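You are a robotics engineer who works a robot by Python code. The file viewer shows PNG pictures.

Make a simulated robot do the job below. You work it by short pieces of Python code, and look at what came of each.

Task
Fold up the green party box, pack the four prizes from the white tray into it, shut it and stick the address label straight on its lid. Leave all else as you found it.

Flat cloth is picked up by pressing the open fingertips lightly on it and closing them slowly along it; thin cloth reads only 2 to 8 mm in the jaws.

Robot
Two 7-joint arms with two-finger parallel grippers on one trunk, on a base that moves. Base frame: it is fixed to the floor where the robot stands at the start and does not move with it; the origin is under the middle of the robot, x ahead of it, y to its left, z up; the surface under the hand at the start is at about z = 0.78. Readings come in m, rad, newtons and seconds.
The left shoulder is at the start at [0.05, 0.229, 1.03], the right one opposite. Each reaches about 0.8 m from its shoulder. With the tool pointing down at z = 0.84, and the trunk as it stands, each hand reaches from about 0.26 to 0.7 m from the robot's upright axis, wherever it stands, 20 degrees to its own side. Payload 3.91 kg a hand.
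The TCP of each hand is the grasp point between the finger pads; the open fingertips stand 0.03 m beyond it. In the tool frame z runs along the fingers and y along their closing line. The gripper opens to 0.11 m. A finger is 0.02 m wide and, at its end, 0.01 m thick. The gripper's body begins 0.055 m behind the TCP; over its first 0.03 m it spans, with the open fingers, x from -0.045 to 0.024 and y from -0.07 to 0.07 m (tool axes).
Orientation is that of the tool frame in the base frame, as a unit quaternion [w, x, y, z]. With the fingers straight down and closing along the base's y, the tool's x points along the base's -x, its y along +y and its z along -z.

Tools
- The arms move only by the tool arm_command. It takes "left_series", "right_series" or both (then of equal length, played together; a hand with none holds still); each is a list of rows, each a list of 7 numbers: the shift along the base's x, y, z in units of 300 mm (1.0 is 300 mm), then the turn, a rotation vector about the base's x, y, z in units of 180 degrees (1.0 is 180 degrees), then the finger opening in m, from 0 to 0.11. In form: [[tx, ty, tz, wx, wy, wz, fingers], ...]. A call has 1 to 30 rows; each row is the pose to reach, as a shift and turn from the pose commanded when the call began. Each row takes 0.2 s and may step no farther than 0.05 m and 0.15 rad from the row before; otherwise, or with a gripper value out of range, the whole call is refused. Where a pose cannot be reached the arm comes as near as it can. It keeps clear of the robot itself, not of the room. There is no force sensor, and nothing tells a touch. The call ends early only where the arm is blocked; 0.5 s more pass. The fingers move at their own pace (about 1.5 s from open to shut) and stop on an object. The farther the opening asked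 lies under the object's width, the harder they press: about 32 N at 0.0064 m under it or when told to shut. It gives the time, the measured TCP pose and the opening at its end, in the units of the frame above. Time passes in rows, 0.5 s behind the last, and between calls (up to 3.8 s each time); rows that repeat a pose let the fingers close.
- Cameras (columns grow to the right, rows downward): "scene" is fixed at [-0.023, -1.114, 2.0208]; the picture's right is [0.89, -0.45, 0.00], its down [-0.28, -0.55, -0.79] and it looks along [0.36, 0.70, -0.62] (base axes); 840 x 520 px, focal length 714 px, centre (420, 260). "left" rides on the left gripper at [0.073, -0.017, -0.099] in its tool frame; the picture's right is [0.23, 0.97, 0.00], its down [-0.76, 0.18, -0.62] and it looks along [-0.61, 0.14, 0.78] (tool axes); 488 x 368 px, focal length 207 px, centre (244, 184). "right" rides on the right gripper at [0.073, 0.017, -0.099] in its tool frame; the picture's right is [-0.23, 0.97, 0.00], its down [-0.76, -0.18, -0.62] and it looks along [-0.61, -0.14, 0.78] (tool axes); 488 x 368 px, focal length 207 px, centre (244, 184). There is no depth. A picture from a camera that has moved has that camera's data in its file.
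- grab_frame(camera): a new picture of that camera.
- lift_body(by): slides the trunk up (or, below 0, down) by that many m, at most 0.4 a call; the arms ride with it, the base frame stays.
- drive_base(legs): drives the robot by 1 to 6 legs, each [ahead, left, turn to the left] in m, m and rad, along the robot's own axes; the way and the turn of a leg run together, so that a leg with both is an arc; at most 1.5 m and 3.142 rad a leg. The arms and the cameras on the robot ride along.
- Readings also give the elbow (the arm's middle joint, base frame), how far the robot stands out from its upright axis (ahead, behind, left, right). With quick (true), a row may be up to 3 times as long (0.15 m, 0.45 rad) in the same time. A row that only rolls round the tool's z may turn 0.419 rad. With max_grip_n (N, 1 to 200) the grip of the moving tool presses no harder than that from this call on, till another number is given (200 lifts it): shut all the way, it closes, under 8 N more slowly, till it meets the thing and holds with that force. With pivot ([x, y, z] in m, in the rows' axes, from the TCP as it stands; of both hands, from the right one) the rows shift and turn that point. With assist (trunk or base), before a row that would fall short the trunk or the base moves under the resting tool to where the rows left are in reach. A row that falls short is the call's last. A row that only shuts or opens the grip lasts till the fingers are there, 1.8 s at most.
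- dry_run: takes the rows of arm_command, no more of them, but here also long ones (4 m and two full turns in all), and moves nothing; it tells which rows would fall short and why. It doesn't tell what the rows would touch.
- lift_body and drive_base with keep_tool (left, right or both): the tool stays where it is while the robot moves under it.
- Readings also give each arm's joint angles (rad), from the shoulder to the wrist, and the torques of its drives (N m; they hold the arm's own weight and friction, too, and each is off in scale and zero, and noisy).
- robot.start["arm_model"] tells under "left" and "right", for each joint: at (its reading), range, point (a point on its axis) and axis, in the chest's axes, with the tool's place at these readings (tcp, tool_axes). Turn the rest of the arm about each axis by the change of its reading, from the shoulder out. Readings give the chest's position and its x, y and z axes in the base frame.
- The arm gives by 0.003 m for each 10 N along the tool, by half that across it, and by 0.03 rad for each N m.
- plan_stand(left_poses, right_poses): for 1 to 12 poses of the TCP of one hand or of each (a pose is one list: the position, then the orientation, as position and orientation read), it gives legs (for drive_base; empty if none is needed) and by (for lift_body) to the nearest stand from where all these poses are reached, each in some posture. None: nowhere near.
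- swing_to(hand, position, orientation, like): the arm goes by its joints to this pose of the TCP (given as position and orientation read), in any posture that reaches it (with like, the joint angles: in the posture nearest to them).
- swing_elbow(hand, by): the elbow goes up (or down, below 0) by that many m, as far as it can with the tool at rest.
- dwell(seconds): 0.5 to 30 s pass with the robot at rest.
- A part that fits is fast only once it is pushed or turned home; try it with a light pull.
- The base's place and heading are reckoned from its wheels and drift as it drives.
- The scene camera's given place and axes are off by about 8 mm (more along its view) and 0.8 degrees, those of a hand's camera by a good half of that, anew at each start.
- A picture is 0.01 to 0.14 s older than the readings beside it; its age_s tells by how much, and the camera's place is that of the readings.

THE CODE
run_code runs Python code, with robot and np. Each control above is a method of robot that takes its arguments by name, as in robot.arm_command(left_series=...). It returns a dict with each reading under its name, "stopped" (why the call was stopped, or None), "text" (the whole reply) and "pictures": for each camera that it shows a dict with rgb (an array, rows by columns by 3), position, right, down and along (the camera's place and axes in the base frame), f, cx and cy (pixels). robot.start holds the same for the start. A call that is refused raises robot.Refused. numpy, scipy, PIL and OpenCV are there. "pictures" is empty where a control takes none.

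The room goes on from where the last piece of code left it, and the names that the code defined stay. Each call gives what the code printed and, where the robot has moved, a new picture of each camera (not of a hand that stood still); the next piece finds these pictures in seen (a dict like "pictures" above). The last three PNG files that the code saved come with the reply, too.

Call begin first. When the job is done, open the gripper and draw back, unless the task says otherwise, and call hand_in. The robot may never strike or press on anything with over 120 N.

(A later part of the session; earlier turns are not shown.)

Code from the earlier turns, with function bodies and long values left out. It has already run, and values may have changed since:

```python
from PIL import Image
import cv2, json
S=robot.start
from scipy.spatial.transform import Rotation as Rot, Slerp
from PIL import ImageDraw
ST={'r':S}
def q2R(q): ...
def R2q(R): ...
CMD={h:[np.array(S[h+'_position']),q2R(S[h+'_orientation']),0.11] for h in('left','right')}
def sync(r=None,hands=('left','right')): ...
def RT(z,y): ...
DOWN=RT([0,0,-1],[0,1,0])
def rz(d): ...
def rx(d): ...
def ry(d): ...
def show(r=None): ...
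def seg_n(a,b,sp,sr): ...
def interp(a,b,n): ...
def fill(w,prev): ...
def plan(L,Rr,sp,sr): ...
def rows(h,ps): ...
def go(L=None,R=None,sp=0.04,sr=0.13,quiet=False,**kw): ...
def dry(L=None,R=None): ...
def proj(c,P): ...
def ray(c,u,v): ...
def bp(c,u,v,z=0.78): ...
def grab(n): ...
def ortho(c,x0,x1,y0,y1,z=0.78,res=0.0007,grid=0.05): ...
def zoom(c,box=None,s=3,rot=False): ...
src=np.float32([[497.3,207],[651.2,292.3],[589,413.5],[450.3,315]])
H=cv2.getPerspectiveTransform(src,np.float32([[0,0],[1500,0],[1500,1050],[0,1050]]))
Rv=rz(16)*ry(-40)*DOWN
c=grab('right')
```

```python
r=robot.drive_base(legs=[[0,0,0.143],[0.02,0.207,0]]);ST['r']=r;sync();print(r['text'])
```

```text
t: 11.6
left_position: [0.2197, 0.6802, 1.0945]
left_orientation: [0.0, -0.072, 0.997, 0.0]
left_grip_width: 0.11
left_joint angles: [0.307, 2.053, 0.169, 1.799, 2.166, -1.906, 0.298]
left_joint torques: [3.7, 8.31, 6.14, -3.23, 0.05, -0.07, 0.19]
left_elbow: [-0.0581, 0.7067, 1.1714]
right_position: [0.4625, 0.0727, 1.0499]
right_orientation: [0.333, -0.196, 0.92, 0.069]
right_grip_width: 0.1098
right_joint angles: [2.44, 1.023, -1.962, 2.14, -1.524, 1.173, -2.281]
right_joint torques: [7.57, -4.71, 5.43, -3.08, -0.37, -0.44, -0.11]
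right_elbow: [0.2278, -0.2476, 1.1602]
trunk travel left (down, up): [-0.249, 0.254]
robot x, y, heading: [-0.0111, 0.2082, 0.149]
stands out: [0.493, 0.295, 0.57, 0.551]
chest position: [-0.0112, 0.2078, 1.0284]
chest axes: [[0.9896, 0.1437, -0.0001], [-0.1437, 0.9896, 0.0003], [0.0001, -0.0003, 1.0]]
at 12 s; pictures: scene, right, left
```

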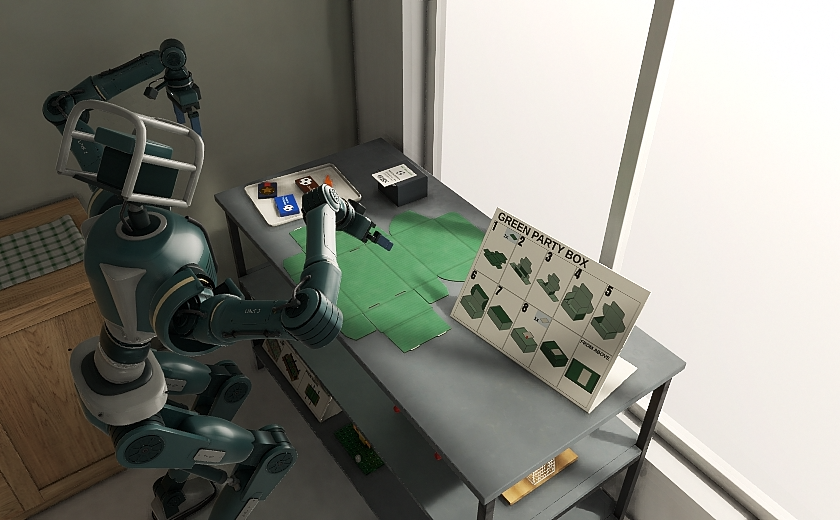

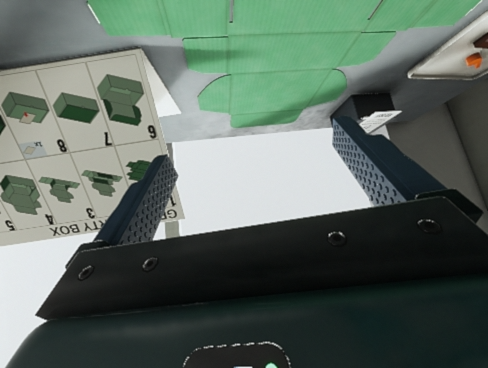

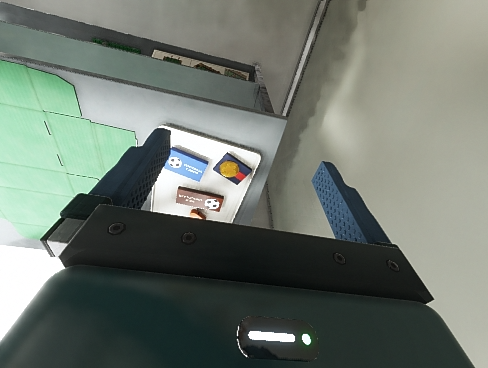

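```python
TR=rz(8.2);TI=TR.inv()
def pose(h,r=None):
    r=r or ST['r'];return TI.apply(r[h+'_position']),TI*q2R(r[h+'_orientation'])
def sync(r=None,hands=('left','right')):
    for h in hands: CMD[h][0],CMD[h][1]=pose(h,r)
def show(r=None):
    r=r or ST['r']
    for h in('left','right'):
        p,R=pose(h,r);M=R.as_matrix()
        print(h[0].upper(),np.round(p,4),'z',np.round(M[:,2],2),'y',np.round(M[:,1],2),'g',r[h+'_grip_width'],'err',np.round((p-CMD[h][0])*1000,1),np.round(np.degrees((R*CMD[h][1].inv()).as_rotvec()),1),'elb',np.round(TI.apply(r[h+'_elbow']),2),'q',np.round(r[h+'_joint angles'],2))
    print('t',r['t'],'chest z',r['chest position'][2])
def rows(h,ps):
    p0,R0,_=CMD[h]
    return [[*map(float,TR.apply(p-p0)/0.3),*map(float,TR.apply((R*R0.inv()).as_rotvec())/np.pi),float(np.clip(g,0,0.11))] for p,R,g in ps]
CAL={'left':np.zeros(6),'right':np.zeros(6),'scene':np.zeros(6)}
def toT(c,n):
    o=dict(c);o['name']=n
    o['p0']=TI.apply(c['position']);M=np.c_[TI.apply(c['right']),TI.apply(c['down']),TI.apply(c['along'])]
    o['M0']=Rot.from_matrix(M).as_matrix();return recal(o)
def recal(o,cal=None):
    k=CAL[o['name']] if cal is None else cal
    o=dict(o);M=o['M0']@Rot.from_rotvec(k[:3]).as_matrix()
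    o['position']=o['p0']+o['M0']@k[3:];o['right'],o['down'],o['along']=M.T;return o
def grab(n): return toT(robot.grab_frame(camera=n)['pictures'][n],n)
def sn(n): return toT(seen[n],n)
sync();show()
np.set_printoptions(suppress=True,linewidth=200)
VIEWS=[]
r=go(R=[([0.40,-0.15,1.08],DOWN)],L=[([0.40,0.45,1.05],DOWN)])
for p,R in [([0.50,0.25,1.0],DOWN),([0.52,0.38,0.92],DOWN),([0.62,0.25,0.98],rz(-50)*DOWN),([0.70,0.25,0.98],DOWN),([0.56,0.3,0.95],rz(-90)*DOWN)]:
    dry(L=[(p,R)])
```

```text
L [0.3145 0.6419 1.0945] z [ 0.  0. -1.] y [-0.  1.  0.] g 0.11 err [0. 0. 0.] [0. 0. 0.] elb [0.04 0.71 1.17] q [ 0.31  2.05  0.17  1.8   2.17 -1.91  0.3 ]
R [0.4681 0.006  1.0499] z [ 0.62  0.17 -0.77] y [-0.27  0.96 -0.  ] g 0.1098 err [0. 0. 0.] [0. 0. 0.] elb [ 0.19 -0.28  1.16] q [ 2.44  1.02 -1.96  2.14 -1.52  1.17 -2.28]
t 11.6 chest z 1.0284
L [0.401  0.4514 1.0492] z [-0.  0. -1.] y [-0.  1.  0.] g 0.11 err [ 1.   1.4 -0.8] [0.2 0.2 0.1] elb [0.17 0.64 1.25] q [-0.36  2.39  0.71  1.87  2.34 -1.51  0.72]
R [ 0.3989 -0.1488  1.0803] z [-0.  0. -1.] y [0. 1. 0.] g 0.1098 err [-1.1  1.2  0.3] [ 0.2  0.1 -0.1] elb [ 0.16 -0.29  1.15] q [ 2.54  1.11 -2.01  1.72 -1.09  1.95 -2.53]
t 13.3 chest z 1.0272
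left hand would fall short: row 1 (row 1: joint 2 at its end (1 is at the shoulder); short by 0.096 m and 0.0 rad; another posture of the arm reaches the last pose; with assist the robot looks for a place from which the rows are in reach)
every row is in reach
left hand would fall short: row 1 (row 1: joint 1, 2 at its end (1 is at the shoulder); short by 0.168 m and 0.471 rad; another posture of the arm reaches the last pose; with assist the robot looks for a place from which the rows are in reach)
left hand would fall short: row 1 (row 1: joint 1, 2 at its end (1 is at the shoulder); short by 0.228 m and 0.0 rad; no clear posture reaches the last pose from here; it does with the base 0.1 m ahead and 0.0 to the left and the trunk moved by 0.15; with assist the robot looks for a place from which the rows are in reach)
left hand would fall short: row 1 (row 1: joint 1, 2 at its end (1 is at the shoulder); short by 0.087 m and 0.576 rad; another posture of the arm reaches the last pose; with assist the robot looks for a place from which the rows are in reach)
at 13 s; pictures: scene, right, left
```

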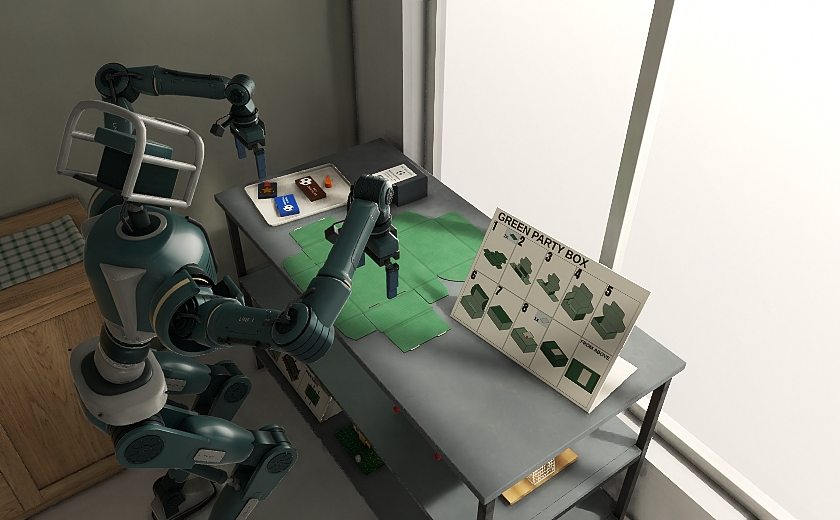

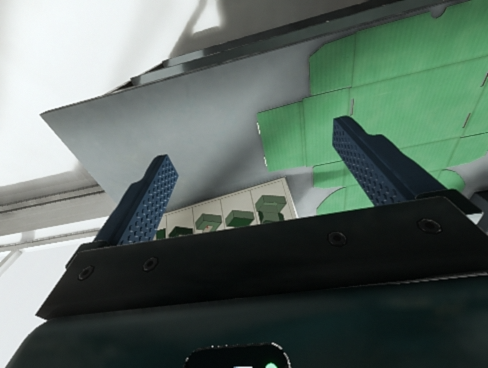

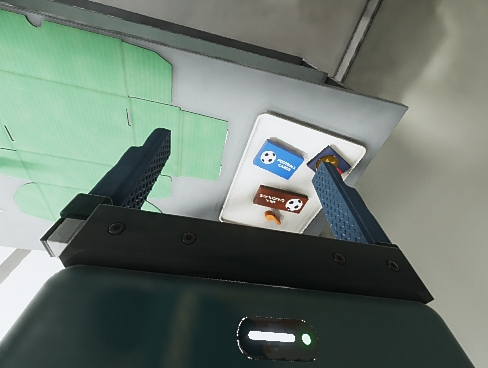

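```python
from scipy.optimize import least_squares
AM=S['arm_model']
def chestT(r=None,dz=0):
    r=r or ST['r'];A=np.array(r['chest axes']).T
    return TI.apply(r['chest position'])+[0,0,dz],TI.as_matrix()@A
def rod(a,t):
    K=np.array([[0,-a[2],a[1]],[a[2],0,-a[0]],[-a[1],a[0],0]]);return np.eye(3)+np.sin(t)*K+(1-np.cos(t))*K@K
def fk(h,q,ch=None):
    m=AM[h];R=np.eye(3);t=np.zeros(3);pts=[];axs=[]
    for i in range(7):
        a=np.array(m['axis'][i]);a=a/np.linalg.norm(a);p=np.array(m['point'][i])
        pts.append(R@p+t);axs.append(R@a)
        Ri=rod(a,q[i]-m['at'][i]);t=R@(p-Ri@p)+t;R=R@Ri
    cp,cA=ch or chestT()
    return cp+cA@(R@np.array(m['tcp'])+t),cA@R@np.array(m['tool_axes']).T,cp+np.array(pts)@cA.T,np.array(axs)@cA.T
def ik(h,p,R,q0,ch=None,w=0.003):
    lo,hi=np.array(AM[h]['range']).T;ch=ch or chestT();q0=np.clip(q0,lo+0.021,hi-0.021)
    def f(q):
        a,M,_,_=fk(h,q,ch);return np.r_[a-p,0.3*Rot.from_matrix(M@R.as_matrix().T).as_rotvec(),w*(q-q0)]
    s=least_squares(f,q0,bounds=(lo+0.02,hi-0.02));return s.x,np.linalg.norm(s.fun[:6])
for h in('left','right'):
    p,M,pts,_=fk(h,ST['r'][h+'_joint angles']);print(p,pose(h)[0],np.round(pts,3))
def swing(h,p,R,like=None):
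    kw={} if like is None else {'like':[float(x) for x in like]}
    r=robot.swing_to(hand=h,position=[float(x) for x in TR.apply(p)],orientation=[float(x) for x in R2q(TR*R)],**kw)
    ST['r']=r;CMD[h][0]=np.array(p,float);CMD[h][1]=R
    if r['stopped']: print(r['text']);sync(hands=(h,))
    show();return r
def lift(by,**kw):
    r=robot.lift_body(by=by,**kw);ST['r']=r;sync();
    if r['stopped']: print(r['text'])
    show();return r
for q0 in ([2.0,0.9,1.8,1.7,1.2,1.9,2.4],[2.0,0.9,1.8,1.7,-1.9,-1.9,-0.7],[1.5,0.9,1.3,1.7,-1.9,-1.9,-0.7],[1.5,0.9,-1.3,1.7,1.9,-1.9,0.7],[1.5,0.9,-1.3,1.7,-1.2,1.9,-2.4]):
    q,e=ik('left',np.array([0.42,0.50,1.10]),DOWN,np.array(q0),chestT(dz=0.12));print(np.round(q,2),e,fk('left',q,chestT(dz=0.12))[2][3])
```

```text
[0.40007908 0.4504691  1.0472725 ] [0.40098558 0.4514231  1.0492    ] [[0.068 0.37  1.027]
 [0.068 0.435 1.027]
 [0.092 0.498 1.091]
 [0.165 0.637 1.242]
 [0.247 0.584 1.25 ]
 [0.401 0.45  1.237]
 [0.4   0.45  1.182]]
[ 0.39846426 -0.15004433  1.07926951] [ 0.39885326 -0.14880941  1.0803    ] [[ 0.068  0.041  1.027]
 [ 0.068 -0.023  1.027]
 [ 0.092 -0.107  1.061]
 [ 0.162 -0.293  1.149]
 [ 0.243 -0.259  1.194]
 [ 0.399 -0.151  1.269]
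 [ 0.399 -0.151  1.214]]
[ 2.69 -0.38  2.55  1.89  0.62  1.15  2.4 ] 0.008755903588422315 [0.2094775  0.33006687 1.40305116]
[ 2.69 -0.38  2.55  1.89 -2.52 -1.15 -0.75] 0.008688747357126422 [0.20941321 0.3300668  1.40308669]
[ 1.74 -0.38  1.32  1.61 -1.76 -1.99 -1.28] 0.09708639082751734 [0.35784068 0.33779637 1.20197696]
[ 1.67  1.08 -1.22  1.91  1.77 -1.97  0.88] 1.6464906866375428e-05 [0.22942038 0.69922883 1.17007008]
[ 1.67  1.08 -1.22  1.91 -1.37  1.97 -2.26] 1.5414275939861125e-05 [0.22925385 0.69929873 1.17043392]
at 13 s; pictures: none, as the robot has not moved
```

```python
lift(0.12)
swing('left',[0.42,0.48,1.06],DOWN,like=[1.67,1.08,-1.22,1.91,1.77,-1.97,0.88])
LP=[([0.50,0.25,1.0],DOWN),([0.52,0.38,0.92],DOWN),([0.62,0.25,0.96],rz(-50)*DOWN),([0.68,0.28,0.98],ry(-10)*DOWN),([0.56,0.3,0.95],rz(-90)*DOWN),([0.56,0.5,0.95],rz(30)*DOWN)]
dry(L=LP)
```

```text
L [0.4004 0.4516 1.1669] z [-0. -0. -1.] y [-0.  1. -0.] g 0.11 err [0. 0. 0.] [0. 0. 0.] elb [0.17 0.64 1.36] q [-0.37  2.38  0.72  1.87  2.34 -1.52  0.73]
R [ 0.399  -0.149   1.2001] z [ 0.  0. -1.] y [0. 1. 0.] g 0.1098 err [0. 0. 0.] [0. 0. 0.] elb [ 0.16 -0.29  1.27] q [ 2.56  1.1  -2.04  1.72 -1.09  1.94 -2.54]
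t 15.3 chest z 1.1475
L [0.4205 0.4798 1.0602] z [ 0. -0. -1.] y [ 0.  1. -0.] g 0.11 err [ 0.5 -0.2  0.2] [-0.  -0.1 -0.1] elb [0.23 0.7  1.17] q [ 1.67  1.08 -1.35  1.98  1.74 -1.83  0.92]
R [ 0.3994 -0.1486  1.2006] z [ 0.  0. -1.] y [0. 1. 0.] g 0.1098 err [0.4 0.5 0.5] [0. 0. 0.] elb [ 0.16 -0.29  1.27] q [ 2.56  1.1  -2.03  1.72 -1.08  1.94 -2.54]
t 19.7 chest z 1.1474
every row is in reach
at 20 s; pictures: scene, right, left
```

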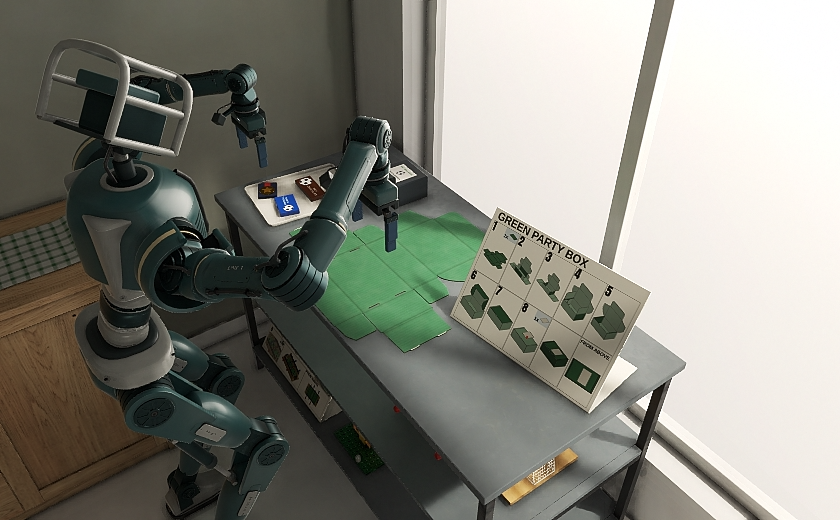

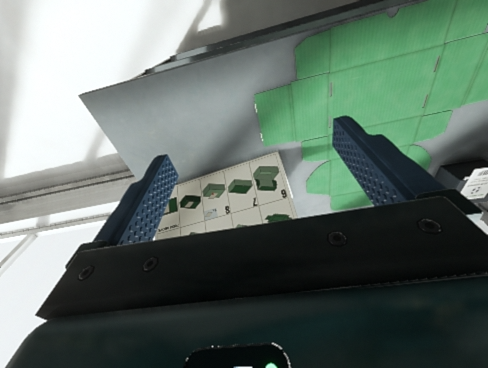

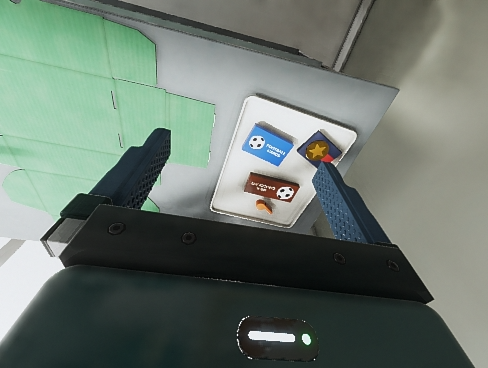

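```python
VIEWS=[]
go(R=[([0.30,-0.25,1.0],DOWN)],quiet=True)
SC0=grab('scene')
for p,R in LP+[([0.46,0.25,0.90],DOWN)]:
    go(L=[(p,R)],quiet=True);robot.dwell(seconds=0.5);VIEWS.append(grab('left'))
go(L=[([0.40,0.55,1.02],DOWN)])
RP=[([0.50,0.2,1.0],DOWN),([0.52,0.06,0.92],DOWN),([0.62,0.2,0.96],rz(50)*DOWN),([0.68,0.2,0.98],ry(-10)*DOWN),([0.56,0.15,0.95],rz(90)*DOWN),([0.56,-0.05,0.95],rz(-20)*DOWN),([0.46,0.2,0.90],DOWN)]
dry(R=RP)
def sheet(ims,cols,fn):
    w,h=ims[0].size;o=Image.new('RGB',(w*cols,h*int(np.ceil(len(ims)/cols))))
    for i,m in enumerate(ims): o.paste(m,(w*(i%cols),h*(i//cols)))
    o.save(fn)
sheet([zoom(v,(0,0,488,260),1.5,True) for v in VIEWS],2,'a.png')
ortho(SC0,0.35,1.05,-0.15,0.8,res=0.0007).save('b.png')
```

```text
L [0.3994 0.551  1.0209] z [-0. -0. -1.] y [-0.  1. -0.] g 0.11 err [-0.6  1.   0.9] [-0.2  0.1  0.1] elb [0.16 0.73 1.16] q [ 1.56  1.32 -1.37  2.04  1.66 -1.74  0.72]
R [ 0.301  -0.2488  0.9992] z [ 0.  0. -1.] y [0. 1. 0.] g 0.1098 err [ 1.   1.2 -0.8] [ 0.2 -0.  -0.2] elb [ 0.02 -0.32  1.1 ] q [ 2.22  1.84 -1.97  2.14 -1.58  1.85 -2.81]
t 43.6 chest z 1.1534
right hand would fall short: row 3, 4, 5, 6 (row 3: joint 7 at its end (1 is at the shoulder); short by 0.038 m and 0.175 rad; another posture of the arm reaches the last pose; with assist the robot looks for a place from which the rows are in reach)
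at 44 s; pictures: scene, right, left, a.png, b.png
```

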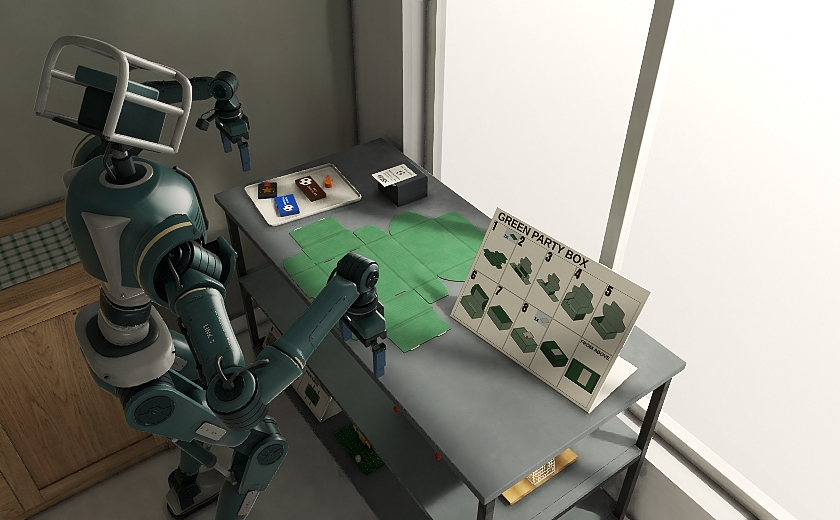

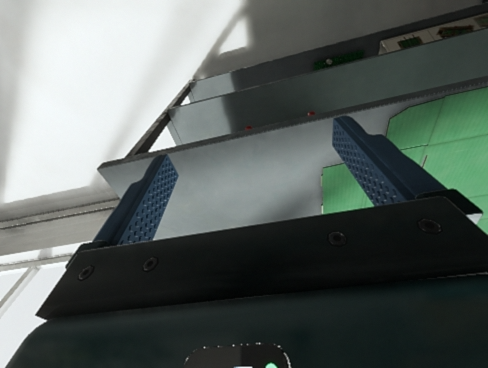

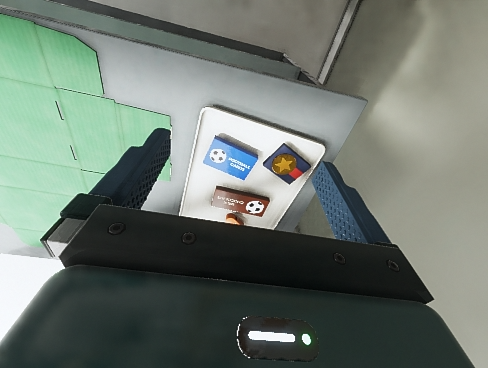

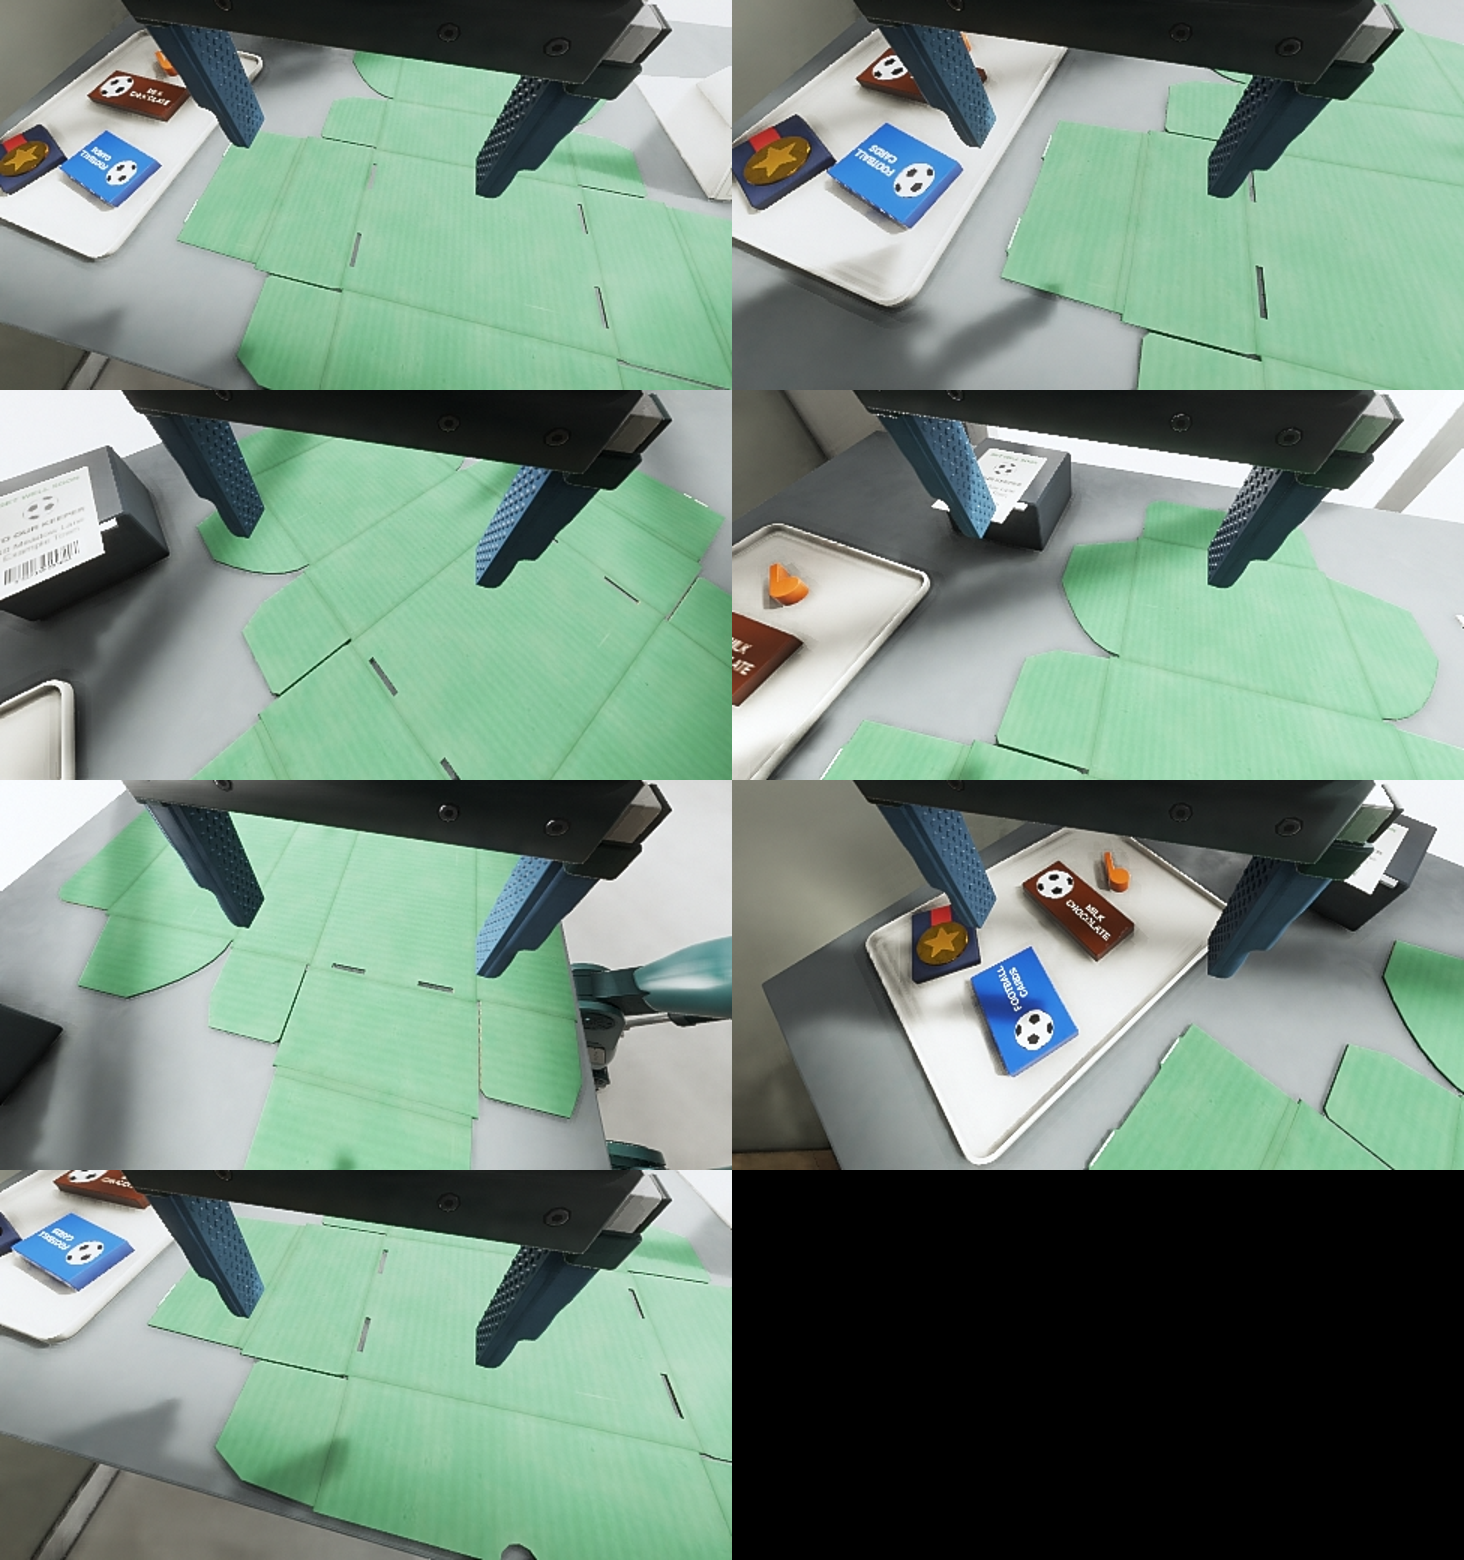

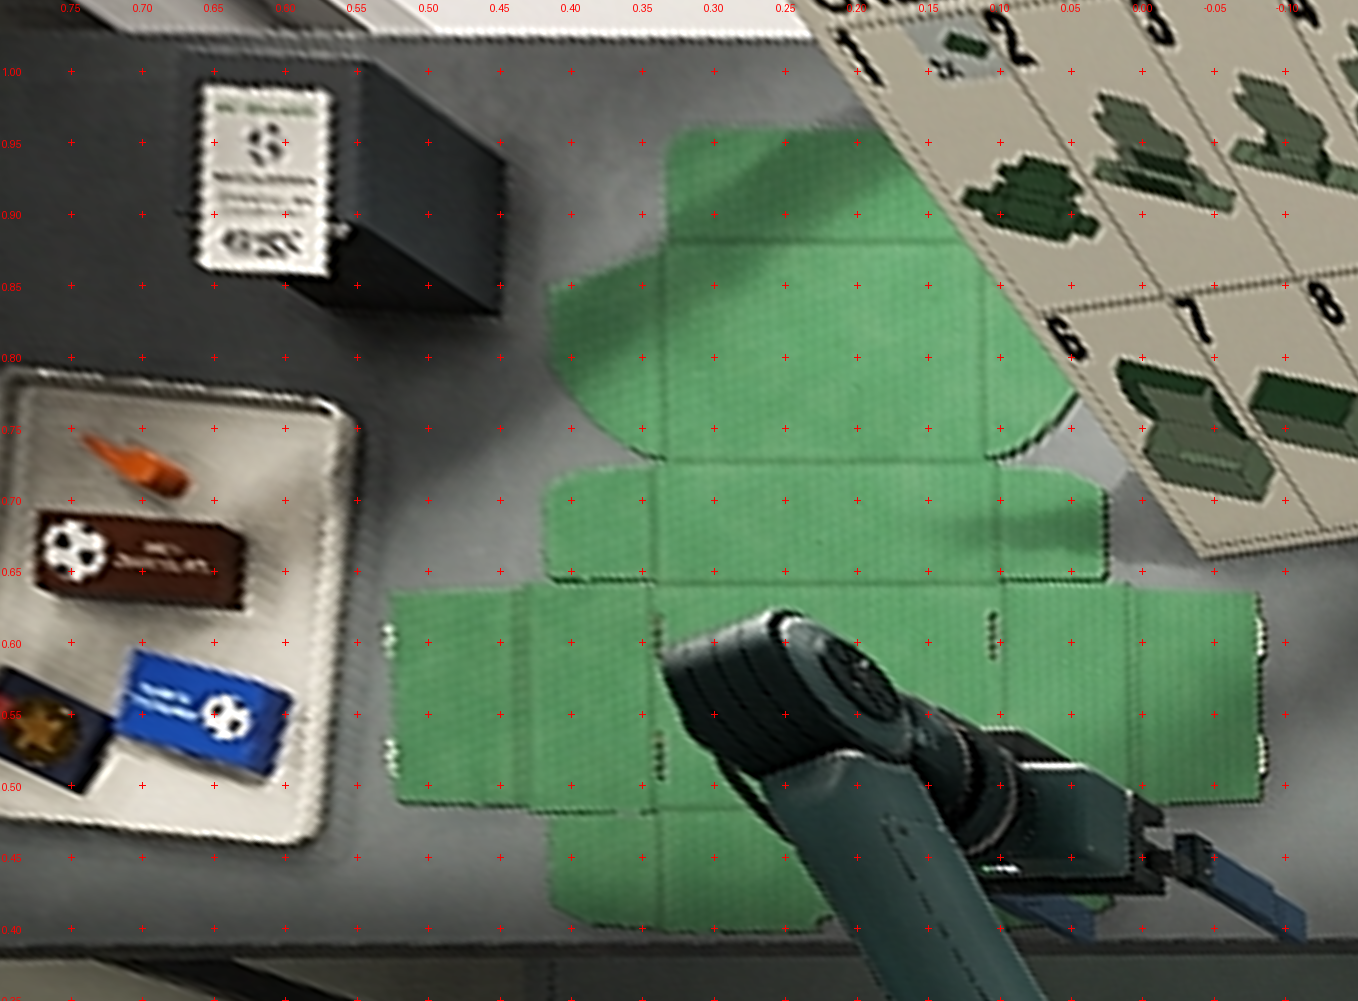

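```python
go(R=[([0.36,-0.2,1.12],DOWN)],quiet=True)
q,e=ik('right',np.array([0.38,-0.15,1.08]),DOWN,np.array([1.56,1.32,-1.37,2.04,1.66,-1.74,0.72]));print(q,e)
swing('right',[0.38,-0.15,1.08],DOWN,like=q)
dry(R=RP)
```

```text
[ 1.67547063  1.35312855 -1.28668442  2.0279508   1.76959457 -1.90513325  0.7131303 ] 9.6344249592588e-06
L [0.3998 0.5509 1.0213] z [-0. -0. -1.] y [-0.  1. -0.] g 0.11 err [-0.2  0.9  1.3] [-0.1  0.1  0.1] elb [0.16 0.73 1.16] q [ 1.51  1.31 -1.32  2.04  1.64 -1.75  0.73]
R [ 0.3803 -0.1491  1.0807] z [-0. -0. -1.] y [ 0.  1. -0.] g 0.1098 err [0.3 0.9 0.7] [-0.2  0.1 -0.1] elb [ 0.16 -0.32  1.17] q [ 1.6   1.35 -1.22  2.04  1.75 -1.91  0.72]
t 52.0 chest z 1.1583
right hand would fall short: row 4 (row 4: the arm is stretched; short by 0.016 m and 0.192 rad; another posture of the arm reaches the last pose; with assist the robot looks for a place from which the rows are in reach)
at 52 s; pictures: scene, right
```

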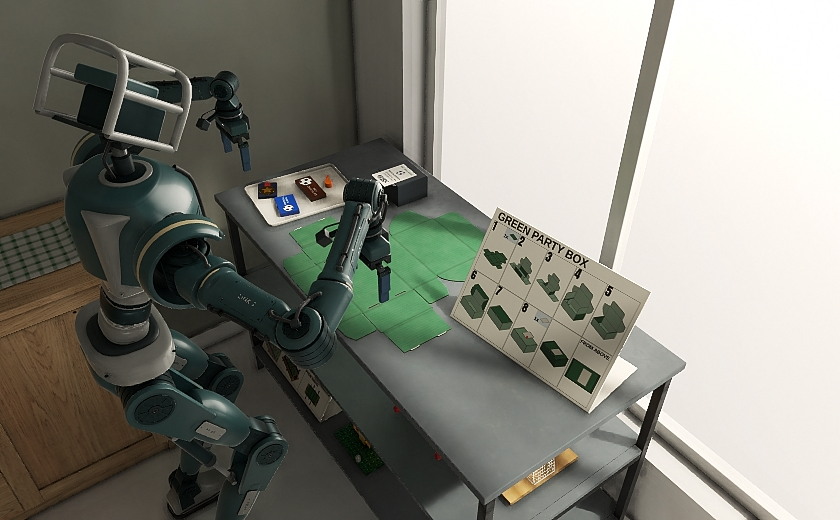

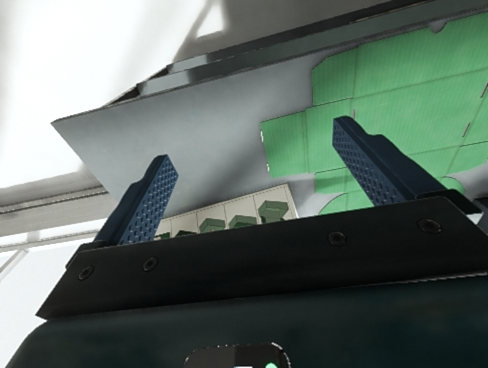

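```python
RP[3]=([0.66,0.18,0.98],ry(-12)*DOWN)
for p,R in RP:
    go(R=[(p,R)],quiet=True);robot.dwell(seconds=0.5);VIEWS.append(grab('right'))
go(R=[([0.25,-0.30,0.95],DOWN)])
SC0=grab('scene')
sheet([zoom(v,(0,0,488,260),1.5,True) for v in VIEWS[7:]],2,'a.png')
sheet([ortho(v,0.38,0.98,-0.12,0.56,res=0.001,z=0.782) for v in [VIEWS[0],VIEWS[4],VIEWS[7],VIEWS[11]]],2,'b.png')
```

```text
L [0.3994 0.5508 1.0206] z [-0. -0. -1.] y [-0.  1. -0.] g 0.11 err [-0.6  0.8  0.6] [-0.1  0.1  0.1] elb [0.16 0.73 1.15] q [ 1.45  1.31 -1.26  2.04  1.63 -1.75  0.73]
R [ 0.2495 -0.3028  0.9496] z [-0. -0. -1.] y [ 0.  1. -0.] g 0.1098 err [-0.5 -2.8 -0.4] [-0.1  0.  -0.2] elb [-0.05 -0.31  1.19] q [ 1.34  2.03 -1.5   2.12  1.59 -1.4   0.1 ]
t 75.6 chest z 1.1614
at 76 s; pictures: scene, right, a.png, b.png
```

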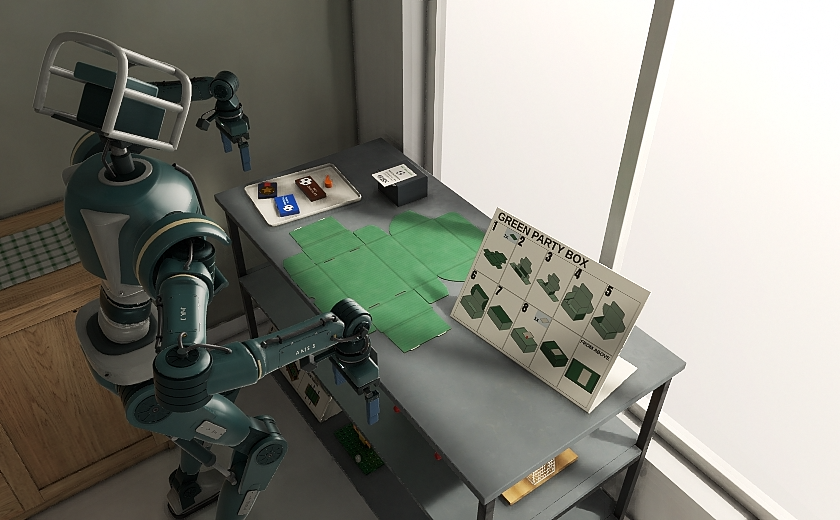

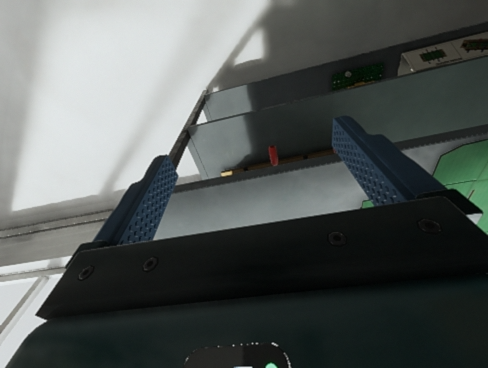

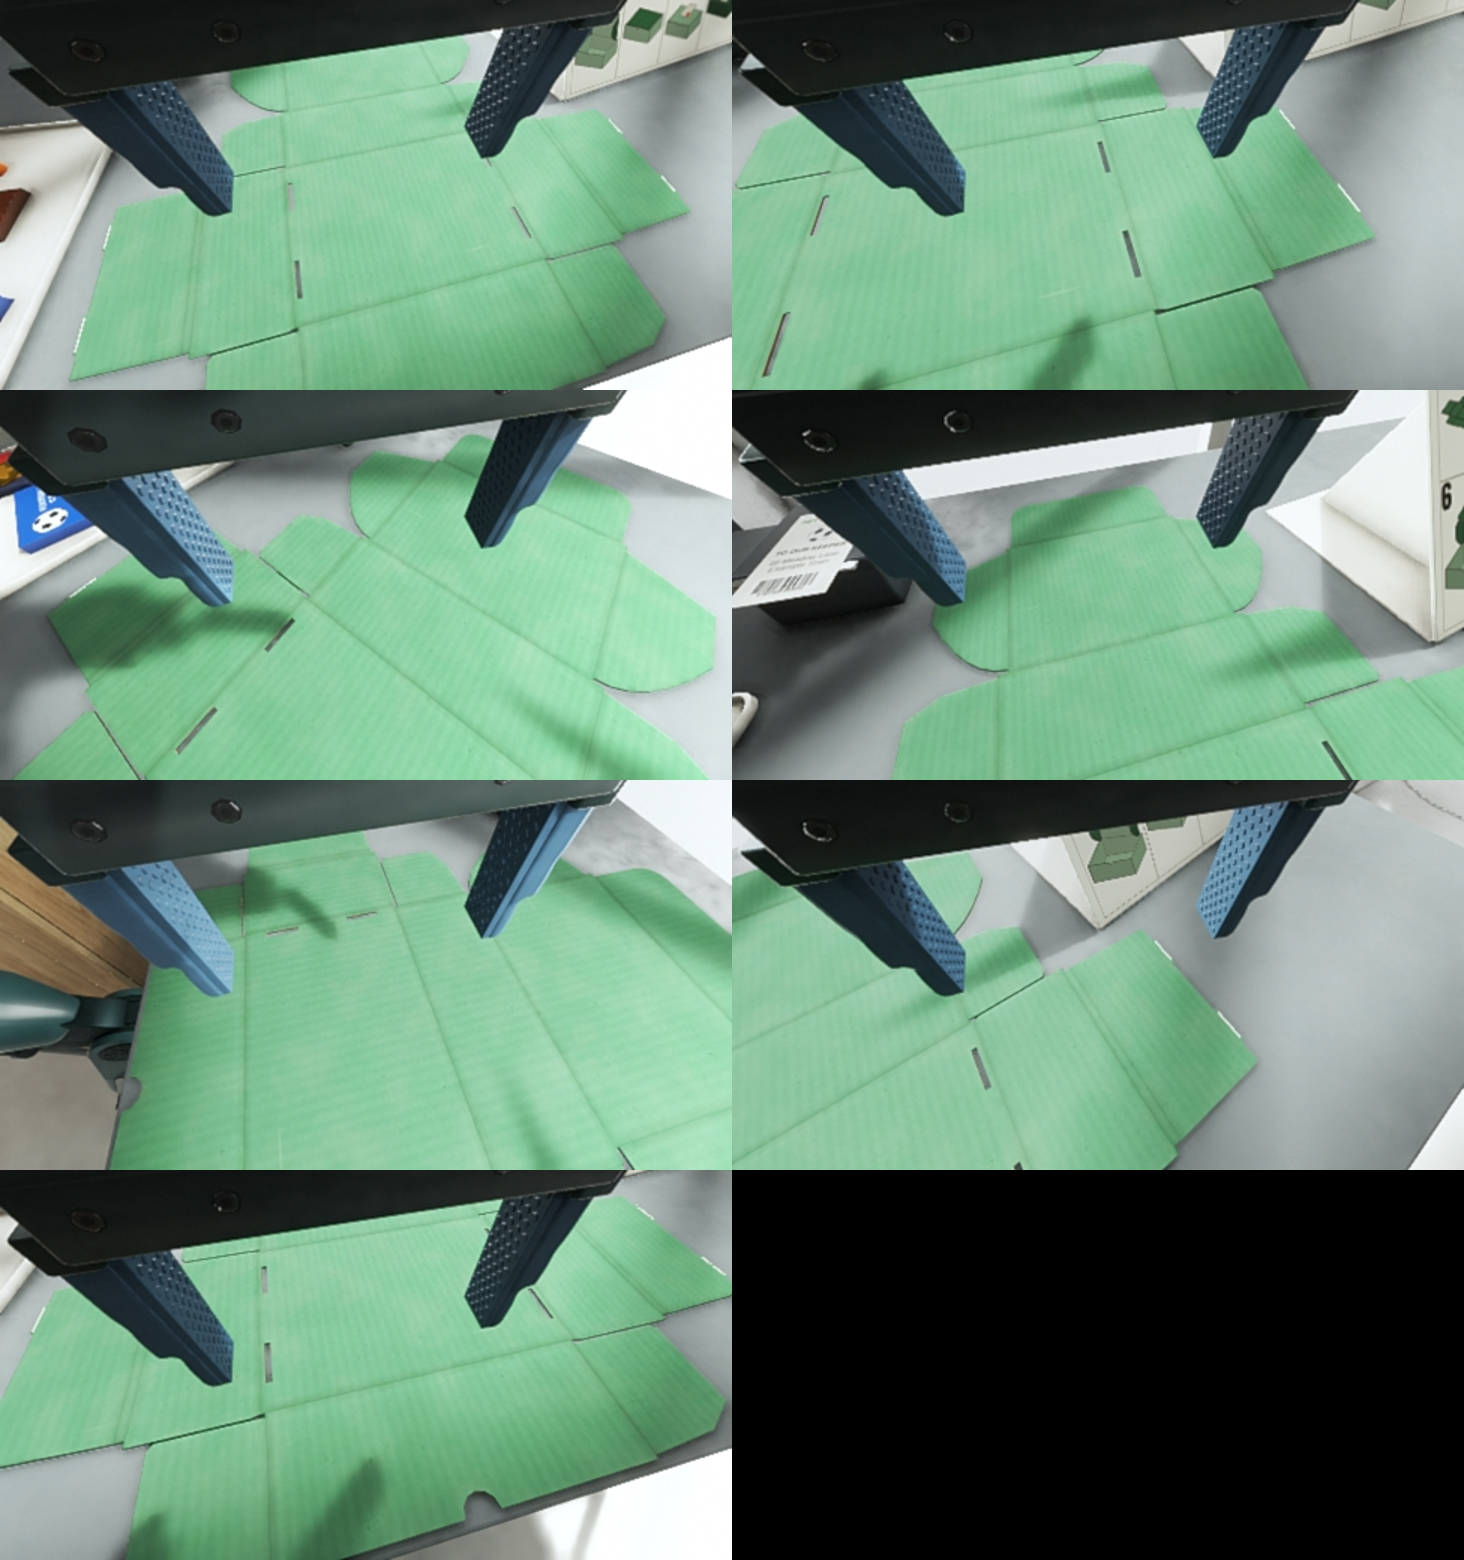

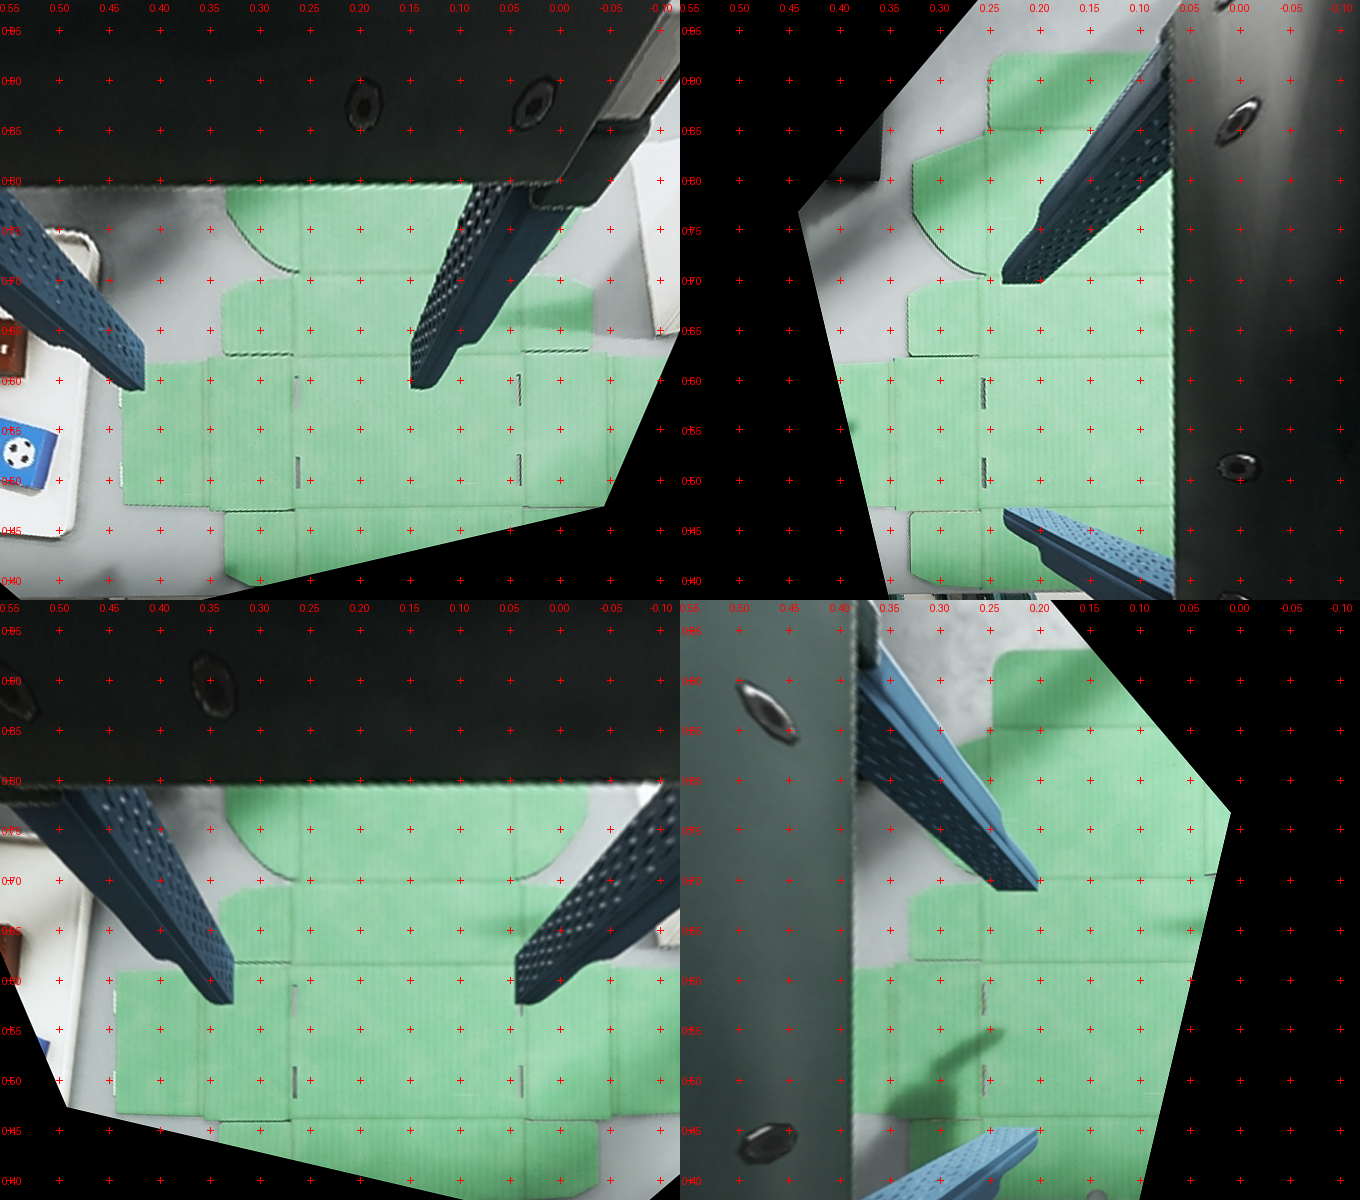

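```python
P0={k:toT(v,k) for k,v in S['pictures'].items()}
sheet([ortho(v,0.38,0.98,-0.12,0.56,res=0.001,z=0.782) for v in [P0['left'],P0['right'],P0['scene'],VIEWS[0]]],2,'a.png')
def tips(h,r=None):
    r=r or ST['r'];p,R=pose(h,r);g=r[h+'_grip_width']
    return np.array([p+R.apply([0,s*(g/2+0.005),0.03]) for s in(-1,1)])
for r_,c in((S,P0['scene']),(ST['r'],SC0)):
    for h in('left','right'): print(h,proj(c,tips(h,r_)))
def mark(c,P,box,s):
    im=zoom(c,box,s);d=ImageDraw.Draw(im)
    for u,v in proj(c,P):
        u=(u-box[0])*s;v=(v-box[1])*s;d.line((u-5,v,u+5,v),fill=(255,0,0));d.line((u,v-5,u,v+5),fill=(255,0,0))
    return im
sheet([mark(P0['scene'],np.r_[tips('left',S),tips('right',S)],(180,100,420,440),3),mark(SC0,np.r_[tips('left'),tips('right')],(180,100,420,440),3)],2,'b.png')
print(ST['r']['text'])
```

```text
left [[259.52464576 196.42905755]
 [245.54677809 173.65697735]]
right [[366.99552918 280.61717782]
 [345.79442896 250.50949343]]
left [[255.52373626 186.37073988]
 [237.1025176  167.67146311]]
right [[381.42581055 440.8998827 ]
 [349.05170307 400.86328813]]
t: 75.6
left_position: [0.3168, 0.6021, 1.0206]
left_orientation: [-0.001, -0.072, 0.997, -0.001]
left_grip_width: 0.11
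left_joint angles: [1.45, 1.312, -1.265, 2.037, 1.63, -1.754, 0.726]
left_joint torques: [7.73, 0.26, 7.28, -0.75, 0.09, -0.14, 0.22]
left_elbow: [0.0585, 0.7454, 1.1537]
right_position: [0.2901, -0.2641, 0.9496]
right_orientation: [0.0, -0.07, 0.998, -0.001]
right_grip_width: 0.1098
right_joint angles: [1.342, 2.03, -1.497, 2.119, 1.587, -1.405, 0.096]
right_joint torques: [0.94, 1.34, 5.78, -0.03, -0.06, -0.03, -0.04]
right_elbow: [-0.0016, -0.3125, 1.1904]
right joints allow a turn about the tool's z of: [2.793, -2.967]
trunk travel left (down, up): [-0.383, 0.12]
robot x, y, heading: [-0.0111, 0.2086, 0.149]
stands out: [0.43, 0.295, 0.589, 0.579]
chest position: [-0.0115, 0.2076, 1.1614]
chest axes: [[0.9896, 0.1438, 0.0], [-0.1438, 0.9896, 0.0], [0.0, 0.0, 1.0]]
at 76 s; pictures: a.png, b.png
```

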